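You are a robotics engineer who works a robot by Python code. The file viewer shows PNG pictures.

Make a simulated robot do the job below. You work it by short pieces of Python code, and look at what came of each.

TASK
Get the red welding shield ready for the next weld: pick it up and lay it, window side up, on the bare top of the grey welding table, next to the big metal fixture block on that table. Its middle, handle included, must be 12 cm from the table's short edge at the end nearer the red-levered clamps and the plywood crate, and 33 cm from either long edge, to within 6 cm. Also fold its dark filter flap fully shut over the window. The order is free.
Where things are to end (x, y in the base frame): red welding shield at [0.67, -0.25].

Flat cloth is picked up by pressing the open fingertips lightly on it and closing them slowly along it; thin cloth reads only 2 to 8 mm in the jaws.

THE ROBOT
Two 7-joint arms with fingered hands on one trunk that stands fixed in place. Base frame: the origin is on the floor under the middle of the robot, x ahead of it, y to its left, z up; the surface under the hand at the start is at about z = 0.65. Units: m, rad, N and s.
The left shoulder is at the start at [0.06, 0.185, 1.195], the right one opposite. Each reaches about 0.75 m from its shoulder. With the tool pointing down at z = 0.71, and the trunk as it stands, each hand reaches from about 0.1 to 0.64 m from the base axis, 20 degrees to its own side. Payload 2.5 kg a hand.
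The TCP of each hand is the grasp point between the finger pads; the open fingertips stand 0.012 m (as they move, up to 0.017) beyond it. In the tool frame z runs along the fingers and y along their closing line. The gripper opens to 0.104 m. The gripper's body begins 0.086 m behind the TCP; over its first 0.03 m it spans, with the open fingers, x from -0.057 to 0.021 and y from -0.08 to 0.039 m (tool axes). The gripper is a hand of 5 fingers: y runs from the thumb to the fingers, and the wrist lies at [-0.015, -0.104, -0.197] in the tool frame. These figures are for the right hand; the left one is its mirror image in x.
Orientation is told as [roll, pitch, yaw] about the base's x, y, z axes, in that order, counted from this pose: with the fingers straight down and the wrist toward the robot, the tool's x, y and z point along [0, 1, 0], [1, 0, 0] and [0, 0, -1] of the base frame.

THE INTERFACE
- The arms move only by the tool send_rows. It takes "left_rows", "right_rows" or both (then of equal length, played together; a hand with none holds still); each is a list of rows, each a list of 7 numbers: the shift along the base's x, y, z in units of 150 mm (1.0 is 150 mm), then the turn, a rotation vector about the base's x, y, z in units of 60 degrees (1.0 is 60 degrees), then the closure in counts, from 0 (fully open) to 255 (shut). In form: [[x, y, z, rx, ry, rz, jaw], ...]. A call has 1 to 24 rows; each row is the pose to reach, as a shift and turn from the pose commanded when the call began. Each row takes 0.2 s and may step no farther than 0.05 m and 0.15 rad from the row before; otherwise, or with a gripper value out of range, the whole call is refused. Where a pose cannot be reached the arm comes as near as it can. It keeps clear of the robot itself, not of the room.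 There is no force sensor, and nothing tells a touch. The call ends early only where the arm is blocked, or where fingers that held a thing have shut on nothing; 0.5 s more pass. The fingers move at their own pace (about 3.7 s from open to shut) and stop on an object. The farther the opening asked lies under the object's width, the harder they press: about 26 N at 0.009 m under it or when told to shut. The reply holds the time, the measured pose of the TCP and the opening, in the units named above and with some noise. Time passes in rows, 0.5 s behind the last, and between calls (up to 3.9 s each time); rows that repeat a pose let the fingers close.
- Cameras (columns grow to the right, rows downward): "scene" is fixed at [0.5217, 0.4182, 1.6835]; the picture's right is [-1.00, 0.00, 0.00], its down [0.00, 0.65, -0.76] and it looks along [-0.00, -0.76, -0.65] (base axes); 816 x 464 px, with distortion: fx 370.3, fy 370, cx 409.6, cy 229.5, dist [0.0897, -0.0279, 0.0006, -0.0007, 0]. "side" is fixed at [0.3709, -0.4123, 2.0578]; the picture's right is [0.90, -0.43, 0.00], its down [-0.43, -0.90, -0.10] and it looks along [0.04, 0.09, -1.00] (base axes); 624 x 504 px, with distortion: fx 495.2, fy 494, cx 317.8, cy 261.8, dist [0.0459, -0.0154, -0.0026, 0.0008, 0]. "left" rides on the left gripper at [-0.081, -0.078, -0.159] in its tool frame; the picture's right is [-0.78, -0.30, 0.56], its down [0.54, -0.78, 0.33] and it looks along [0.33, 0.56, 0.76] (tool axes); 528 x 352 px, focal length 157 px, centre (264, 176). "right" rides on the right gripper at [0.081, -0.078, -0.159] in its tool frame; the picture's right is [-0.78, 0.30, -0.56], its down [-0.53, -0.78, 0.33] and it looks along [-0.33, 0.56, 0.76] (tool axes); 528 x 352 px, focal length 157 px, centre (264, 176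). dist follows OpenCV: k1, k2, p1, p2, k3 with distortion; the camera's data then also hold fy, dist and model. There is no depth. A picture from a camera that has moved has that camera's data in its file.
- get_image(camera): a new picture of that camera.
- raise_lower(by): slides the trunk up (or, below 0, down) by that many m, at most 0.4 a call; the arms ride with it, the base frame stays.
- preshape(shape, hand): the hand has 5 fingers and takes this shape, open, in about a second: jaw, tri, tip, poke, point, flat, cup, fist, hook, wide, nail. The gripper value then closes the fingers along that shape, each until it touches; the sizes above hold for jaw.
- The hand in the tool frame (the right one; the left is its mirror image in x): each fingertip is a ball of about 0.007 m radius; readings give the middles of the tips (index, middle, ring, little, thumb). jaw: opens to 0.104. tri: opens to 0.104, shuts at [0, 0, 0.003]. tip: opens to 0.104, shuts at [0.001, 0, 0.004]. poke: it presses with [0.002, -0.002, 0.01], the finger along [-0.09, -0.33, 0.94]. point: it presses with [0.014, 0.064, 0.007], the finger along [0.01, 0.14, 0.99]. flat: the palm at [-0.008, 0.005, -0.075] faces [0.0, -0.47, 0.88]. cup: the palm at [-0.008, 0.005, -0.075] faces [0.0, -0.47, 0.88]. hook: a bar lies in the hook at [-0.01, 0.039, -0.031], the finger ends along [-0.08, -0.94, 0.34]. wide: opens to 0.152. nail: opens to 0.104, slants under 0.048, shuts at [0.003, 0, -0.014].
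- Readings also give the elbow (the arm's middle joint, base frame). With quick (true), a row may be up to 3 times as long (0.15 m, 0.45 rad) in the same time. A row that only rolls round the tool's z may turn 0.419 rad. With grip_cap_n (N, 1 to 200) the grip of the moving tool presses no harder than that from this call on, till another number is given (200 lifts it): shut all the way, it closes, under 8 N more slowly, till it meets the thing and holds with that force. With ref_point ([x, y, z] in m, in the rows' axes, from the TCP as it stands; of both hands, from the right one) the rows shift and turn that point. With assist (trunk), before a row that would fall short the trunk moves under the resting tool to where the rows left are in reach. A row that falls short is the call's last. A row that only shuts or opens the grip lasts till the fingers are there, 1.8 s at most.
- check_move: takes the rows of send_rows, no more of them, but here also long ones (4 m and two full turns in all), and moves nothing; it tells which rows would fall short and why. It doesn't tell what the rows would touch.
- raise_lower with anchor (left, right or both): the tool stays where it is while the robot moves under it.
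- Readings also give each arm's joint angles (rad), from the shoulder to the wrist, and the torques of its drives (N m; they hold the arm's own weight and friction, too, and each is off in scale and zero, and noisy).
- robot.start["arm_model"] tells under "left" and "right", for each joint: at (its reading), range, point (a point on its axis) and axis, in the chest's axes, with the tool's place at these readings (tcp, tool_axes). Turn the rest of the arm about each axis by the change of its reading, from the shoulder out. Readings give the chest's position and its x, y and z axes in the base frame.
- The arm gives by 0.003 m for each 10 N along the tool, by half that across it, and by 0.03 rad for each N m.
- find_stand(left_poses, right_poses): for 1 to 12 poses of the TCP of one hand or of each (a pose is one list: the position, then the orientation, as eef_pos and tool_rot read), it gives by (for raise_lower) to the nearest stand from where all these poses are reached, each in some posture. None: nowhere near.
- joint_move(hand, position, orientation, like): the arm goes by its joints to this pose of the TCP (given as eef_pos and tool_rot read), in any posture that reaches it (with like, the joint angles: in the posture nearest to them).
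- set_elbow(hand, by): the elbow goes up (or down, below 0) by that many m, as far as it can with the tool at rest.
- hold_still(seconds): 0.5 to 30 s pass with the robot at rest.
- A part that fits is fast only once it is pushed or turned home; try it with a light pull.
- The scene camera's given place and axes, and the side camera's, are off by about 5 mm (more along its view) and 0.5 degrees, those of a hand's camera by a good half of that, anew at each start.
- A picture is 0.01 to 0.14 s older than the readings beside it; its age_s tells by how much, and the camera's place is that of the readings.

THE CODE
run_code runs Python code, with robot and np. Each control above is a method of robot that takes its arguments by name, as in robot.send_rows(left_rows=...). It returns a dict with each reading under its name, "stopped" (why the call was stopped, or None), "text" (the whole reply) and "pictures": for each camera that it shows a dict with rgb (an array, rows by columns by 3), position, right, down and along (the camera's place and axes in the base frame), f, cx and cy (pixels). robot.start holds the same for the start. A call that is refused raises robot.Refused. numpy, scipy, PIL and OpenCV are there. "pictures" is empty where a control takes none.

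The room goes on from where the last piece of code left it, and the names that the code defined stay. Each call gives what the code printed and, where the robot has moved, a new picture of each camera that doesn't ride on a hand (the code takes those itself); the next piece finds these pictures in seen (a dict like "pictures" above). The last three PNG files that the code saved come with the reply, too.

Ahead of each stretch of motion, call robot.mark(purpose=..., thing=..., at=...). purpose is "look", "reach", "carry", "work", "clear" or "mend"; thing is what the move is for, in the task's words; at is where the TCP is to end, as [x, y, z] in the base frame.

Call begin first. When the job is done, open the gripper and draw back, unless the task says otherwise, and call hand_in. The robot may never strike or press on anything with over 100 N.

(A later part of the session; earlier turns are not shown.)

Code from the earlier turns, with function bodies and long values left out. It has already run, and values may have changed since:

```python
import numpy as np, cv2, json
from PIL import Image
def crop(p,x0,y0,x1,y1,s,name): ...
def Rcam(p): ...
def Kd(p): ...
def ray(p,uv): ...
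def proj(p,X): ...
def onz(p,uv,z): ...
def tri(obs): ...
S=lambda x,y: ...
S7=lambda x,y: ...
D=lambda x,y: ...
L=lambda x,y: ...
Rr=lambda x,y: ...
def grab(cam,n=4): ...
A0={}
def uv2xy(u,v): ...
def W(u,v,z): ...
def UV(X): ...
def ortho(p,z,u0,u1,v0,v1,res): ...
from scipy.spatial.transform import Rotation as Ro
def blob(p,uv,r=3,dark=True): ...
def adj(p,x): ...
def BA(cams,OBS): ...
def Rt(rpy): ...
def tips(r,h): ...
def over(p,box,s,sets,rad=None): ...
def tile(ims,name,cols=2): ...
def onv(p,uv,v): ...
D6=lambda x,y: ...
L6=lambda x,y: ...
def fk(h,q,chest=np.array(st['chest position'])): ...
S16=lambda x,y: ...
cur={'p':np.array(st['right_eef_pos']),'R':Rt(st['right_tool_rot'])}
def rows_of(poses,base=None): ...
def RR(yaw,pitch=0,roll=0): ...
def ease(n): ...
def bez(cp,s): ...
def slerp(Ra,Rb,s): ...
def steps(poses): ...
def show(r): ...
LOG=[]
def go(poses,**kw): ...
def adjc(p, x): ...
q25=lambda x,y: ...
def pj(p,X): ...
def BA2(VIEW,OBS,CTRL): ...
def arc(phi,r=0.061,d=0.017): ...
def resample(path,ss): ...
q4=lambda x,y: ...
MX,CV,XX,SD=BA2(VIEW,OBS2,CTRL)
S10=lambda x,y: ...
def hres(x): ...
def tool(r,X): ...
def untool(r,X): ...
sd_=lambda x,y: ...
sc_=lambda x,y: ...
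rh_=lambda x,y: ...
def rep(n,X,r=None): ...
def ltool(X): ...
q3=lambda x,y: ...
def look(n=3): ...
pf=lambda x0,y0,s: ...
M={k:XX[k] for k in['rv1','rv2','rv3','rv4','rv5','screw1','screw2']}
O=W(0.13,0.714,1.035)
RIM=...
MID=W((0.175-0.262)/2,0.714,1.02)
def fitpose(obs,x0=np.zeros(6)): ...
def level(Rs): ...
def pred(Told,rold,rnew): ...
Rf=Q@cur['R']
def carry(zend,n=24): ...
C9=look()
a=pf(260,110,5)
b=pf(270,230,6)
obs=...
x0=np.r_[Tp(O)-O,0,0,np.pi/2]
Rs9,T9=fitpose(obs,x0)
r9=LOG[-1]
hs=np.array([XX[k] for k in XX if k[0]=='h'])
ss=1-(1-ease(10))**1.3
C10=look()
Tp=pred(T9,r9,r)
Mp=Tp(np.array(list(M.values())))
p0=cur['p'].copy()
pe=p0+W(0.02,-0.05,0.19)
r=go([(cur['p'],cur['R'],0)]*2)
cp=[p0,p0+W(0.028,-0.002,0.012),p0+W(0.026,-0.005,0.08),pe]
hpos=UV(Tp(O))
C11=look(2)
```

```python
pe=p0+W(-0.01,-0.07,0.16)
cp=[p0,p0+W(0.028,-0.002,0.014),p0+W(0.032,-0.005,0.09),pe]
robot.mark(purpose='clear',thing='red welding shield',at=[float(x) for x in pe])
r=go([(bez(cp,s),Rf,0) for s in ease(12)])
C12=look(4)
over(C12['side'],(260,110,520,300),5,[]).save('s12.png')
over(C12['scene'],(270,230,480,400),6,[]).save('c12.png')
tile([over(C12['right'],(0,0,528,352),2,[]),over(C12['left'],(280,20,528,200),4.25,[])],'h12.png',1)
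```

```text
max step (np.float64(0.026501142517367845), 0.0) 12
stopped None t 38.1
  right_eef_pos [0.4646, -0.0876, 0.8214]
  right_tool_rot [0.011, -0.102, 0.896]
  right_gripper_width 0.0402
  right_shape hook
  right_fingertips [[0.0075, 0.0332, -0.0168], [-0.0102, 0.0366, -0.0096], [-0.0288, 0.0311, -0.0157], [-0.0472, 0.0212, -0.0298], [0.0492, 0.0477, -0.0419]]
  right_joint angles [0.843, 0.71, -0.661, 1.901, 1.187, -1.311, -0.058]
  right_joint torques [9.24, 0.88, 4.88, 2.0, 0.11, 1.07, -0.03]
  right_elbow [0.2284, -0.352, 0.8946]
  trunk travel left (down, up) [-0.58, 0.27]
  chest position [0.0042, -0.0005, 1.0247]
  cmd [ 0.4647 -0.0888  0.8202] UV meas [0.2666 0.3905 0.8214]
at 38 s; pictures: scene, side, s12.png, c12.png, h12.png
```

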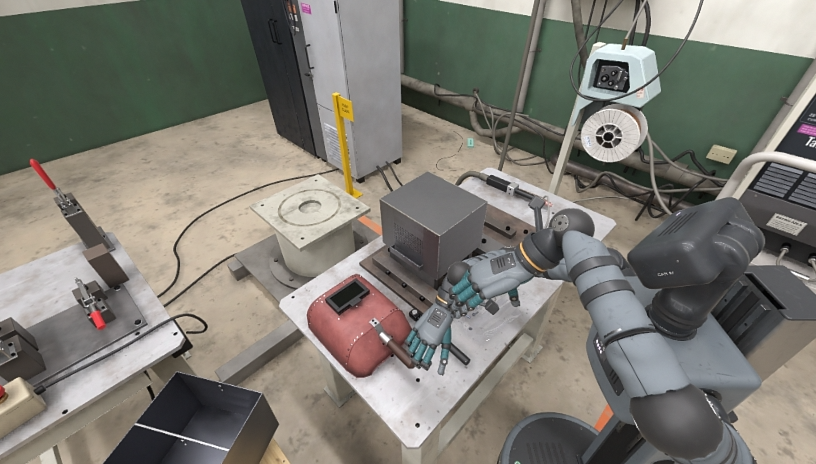

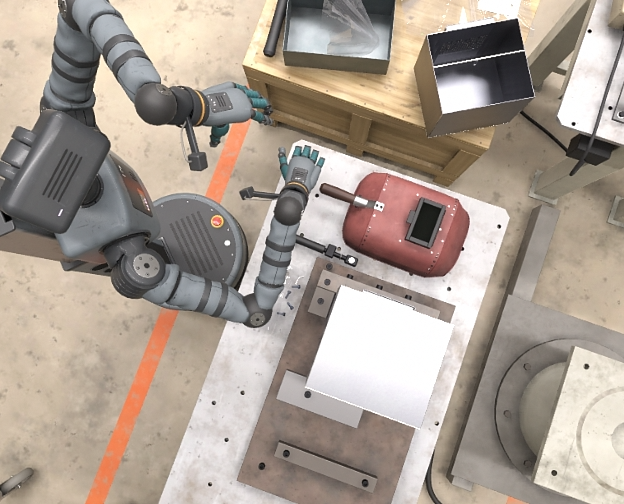

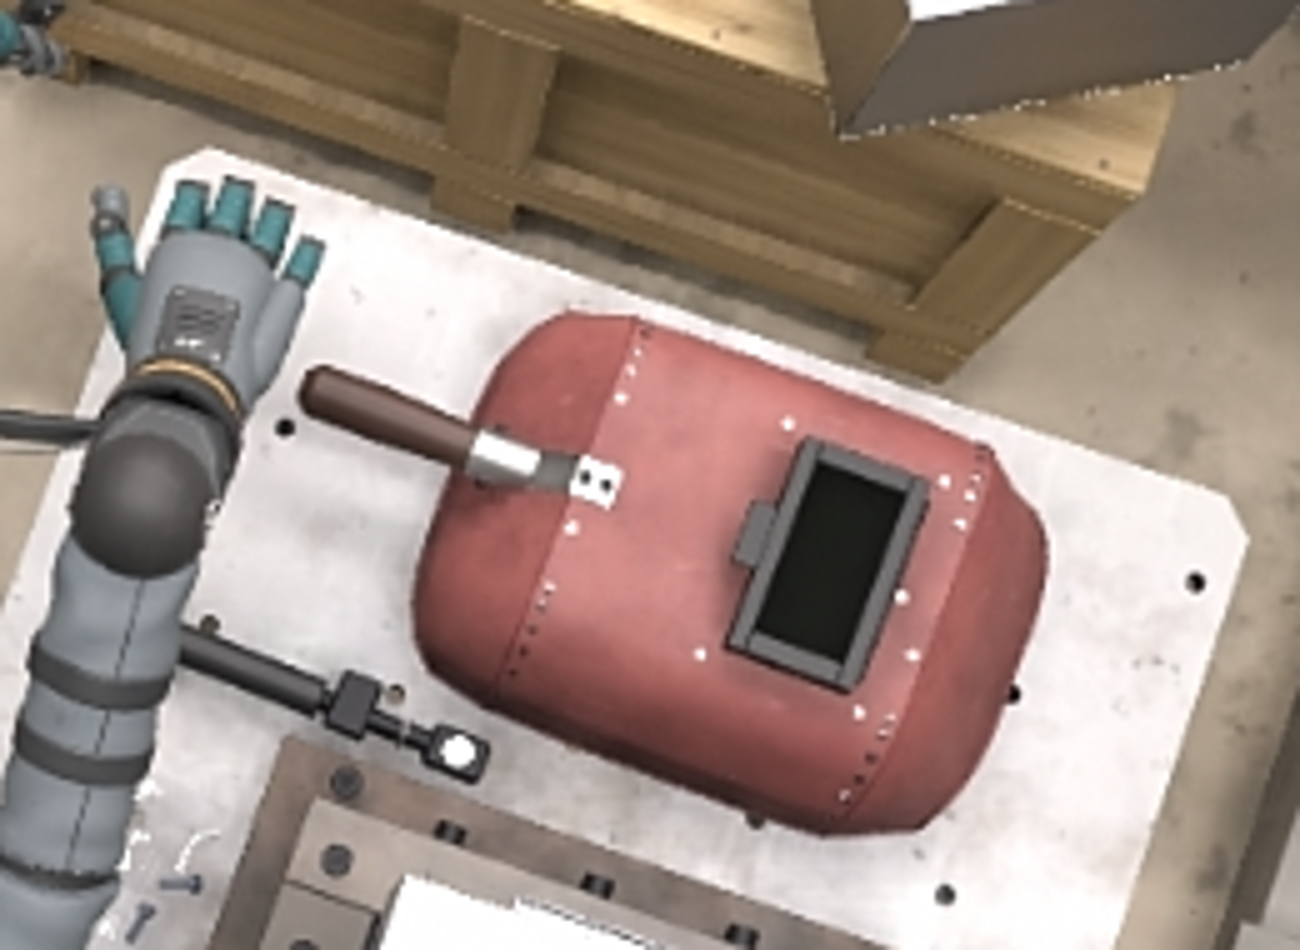

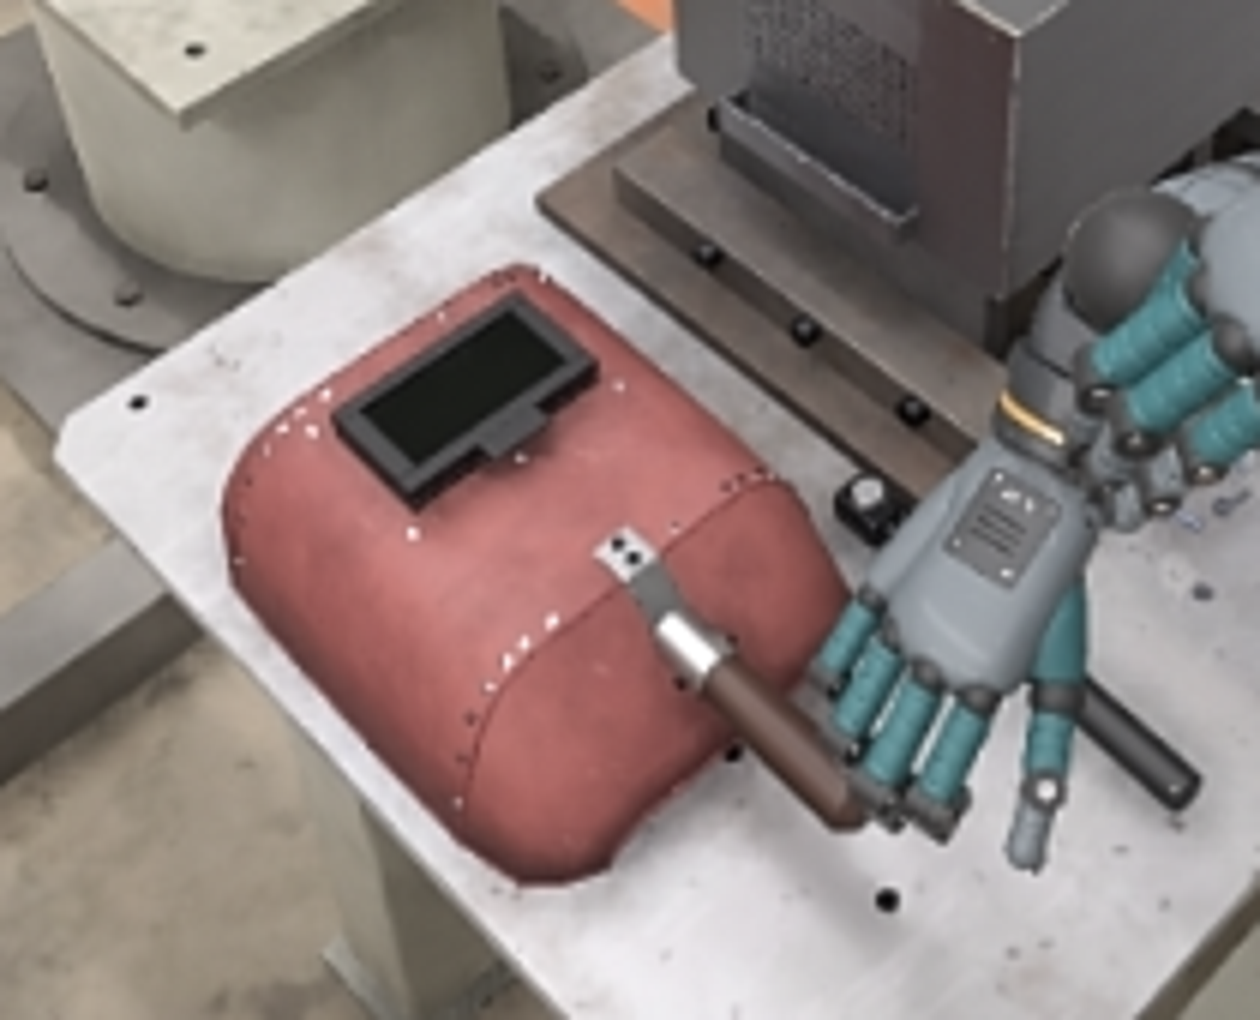

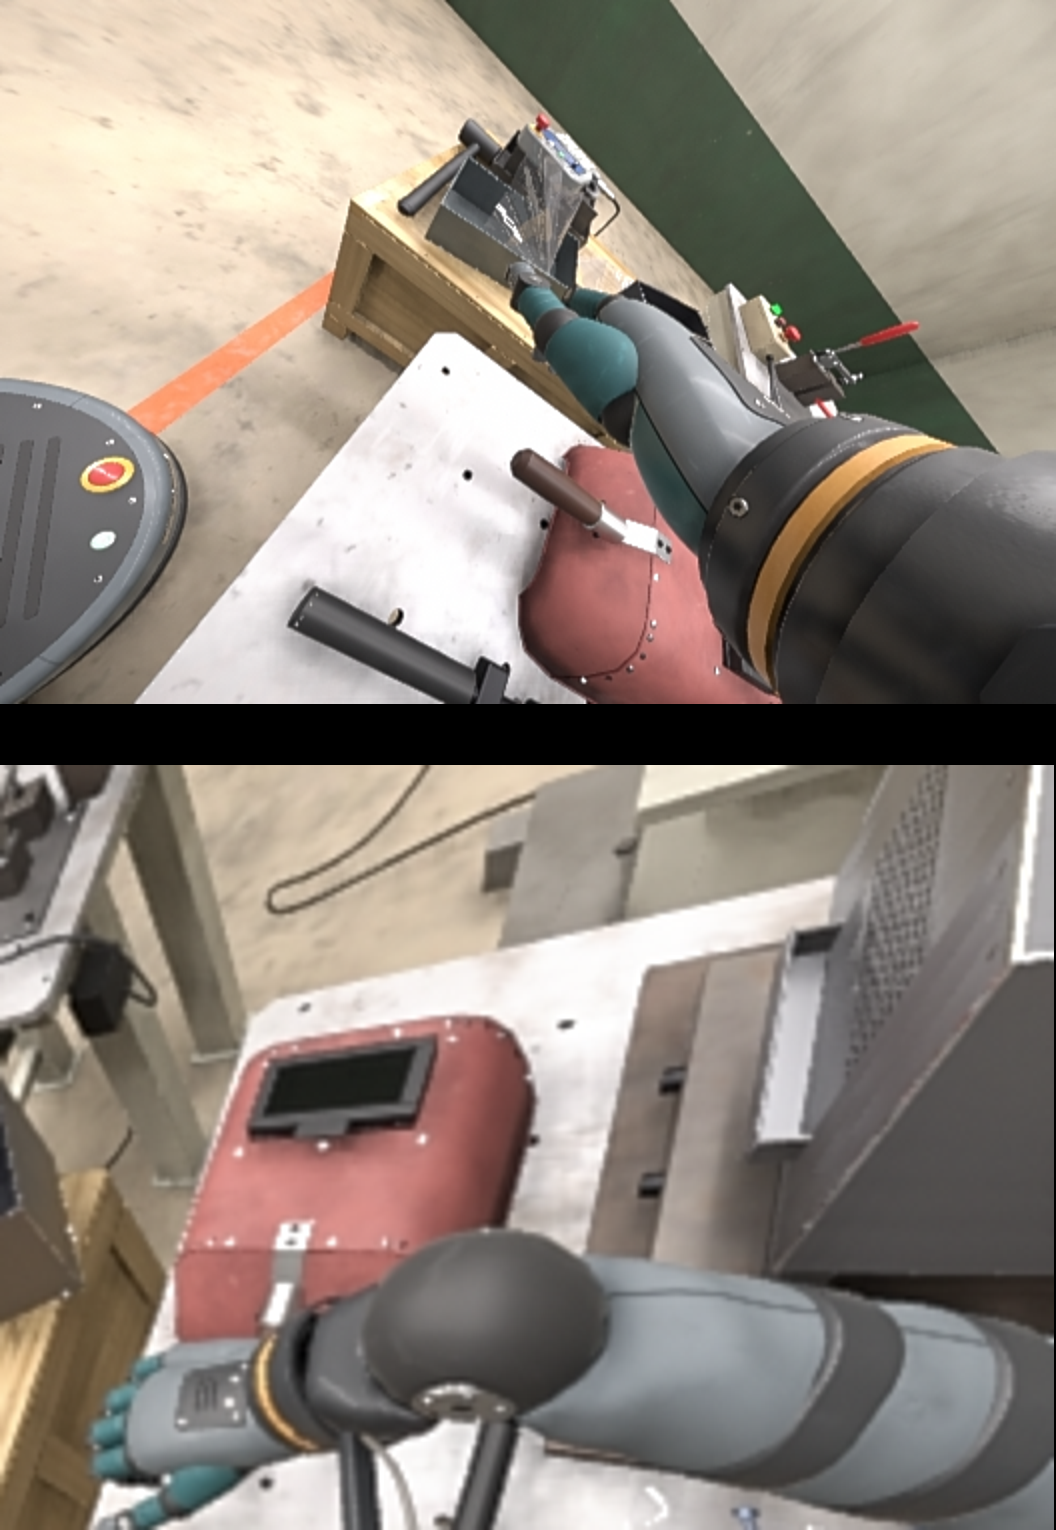

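```python
a=pf(260,110,5);b=pf(270,230,6)
obs=[(k,C12['side'],a(*uv)) for k,uv in {'rv1':(700,654),'rv3':(788,424),'rv4':(571,527),'rv5':(859,713),'rv6':(944,481),'screw1':(585,477),'screw2':(606,485)}.items()]
obs+=[(k,C12['scene'],b(*uv)) for k,uv in {'rv1':(618,386),'rv2':(520,458),'rv3':(413,533),'rv4':(675,525),'rv6':(311,431),'screw1':(633,557),'screw2':(618,543)}.items()]
Rs,T12=fitpose(obs,np.r_[Tp(O)-O,0,0,np.pi/2])
m=T12(MID);mu=UV(m);print('off target',np.linalg.norm(m[:2]-[0.67,-0.25]),'short edge',0.415-mu[0],'long edges',mu[1]-0.320,0.979-mu[1],'tilt',np.degrees(np.arccos(Rs[2,2])))
for n,(u1,u2) in {'front A':((808,436),(412,497)),'front B':((729,642),(598,362)),'rear A':((929,480),(333,417)),'rear B':((853,685),(518,291))}.items():
    X,r_=tri([(C12['side'],a(*u1)),(C12['scene'],b(*u2))]);print(n,UV(X),r_)
df=np.abs(C12['side']['rgb']-A0['side']['rgb']).mean(2)
Image.fromarray(np.clip(df*4,0,255).astype(np.uint8)).resize((936,756)).save('diff.png')
crop(C12['scene'],318,272,378,322,16,'flap.png')
```

```text
res [ 0.3 -0.2 -0.1 -0.3  0.4  0.3 -0.2 -0.3 -0.  -0.2  0.3 -0.   0.4  0.1  0.5  0.   0.2 -0.5  0.4 -0.1 -0.4  0.3  0.6  0.1  0.1  0.2  0.  -0.1]
handle pt [0.2823 0.4906 0.7215] rot(u,v,z) deg [-0.4376  1.0865 88.7135] mid [ 0.6665 -0.2724  0.7052] [0.2787 0.6639 0.7052]
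[[0.1646 0.5774 0.6439]
 [0.3985 0.5827 0.6478]
 [0.1592 0.8173 0.6421]
 [0.3931 0.8226 0.646 ]
 [0.2011 0.8683 0.6424]
 [0.351  0.8717 0.645 ]
 [0.2748 0.882  0.6436]]
off target 0.022701326337606704 short edge 0.13634326166245808 long edges 0.34393340983955184 0.31506659016044813 tilt 1.0577519180172195
front A [0.3365 0.71   0.761 ] [array([-0.2,  0.1]), array([-0.2, -0. ])]
front B [0.2177 0.706  0.7652] [array([-0.2,  0.1]), array([-0.1, -0. ])]
rear A [0.3349 0.7775 0.7633] [array([-0.,  0.]), array([-0., -0.])]
rear B [0.217  0.7736 0.7676] [array([-0.3,  0.1]), array([-0.2, -0.1])]
at 38 s; pictures: diff.png, flap.png
```

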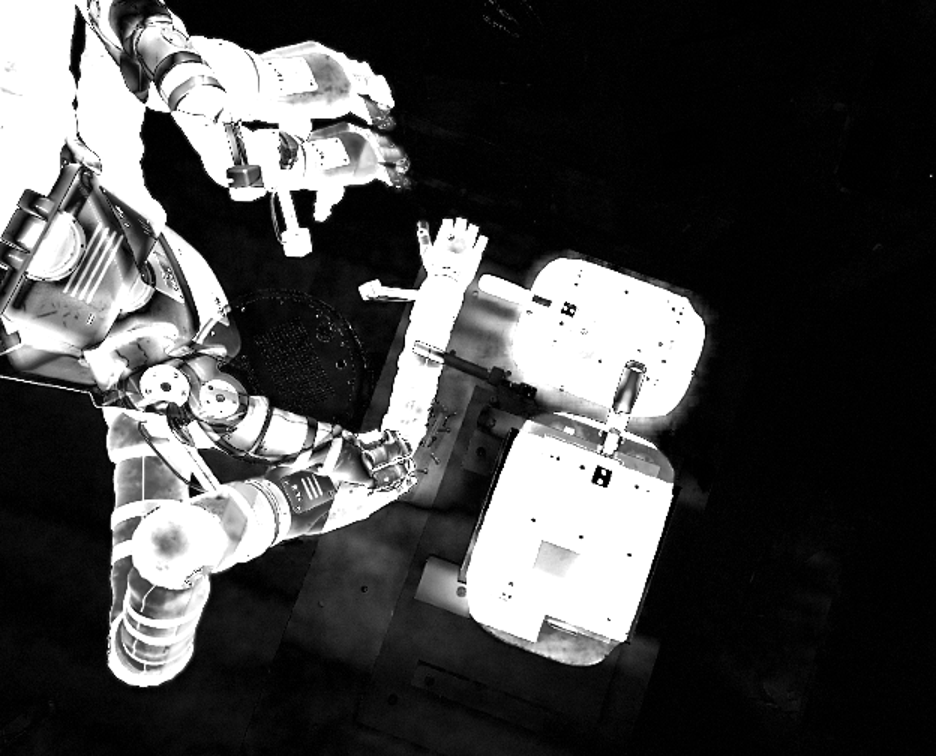

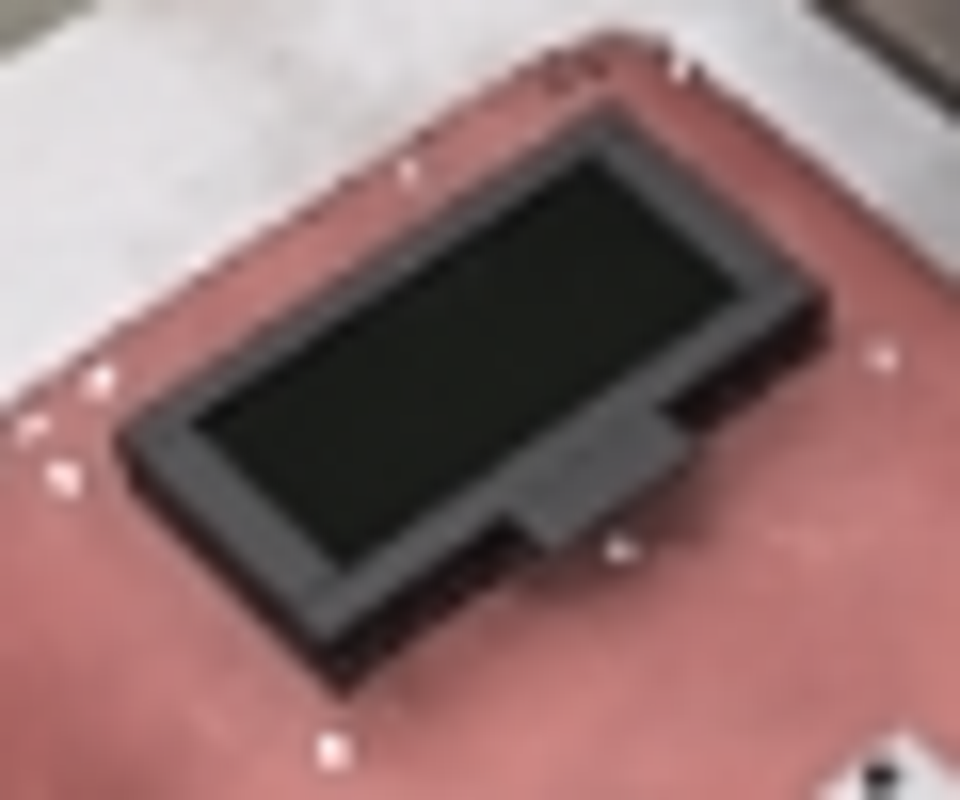

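Request:
hand_in()

```text
Handed in.
```

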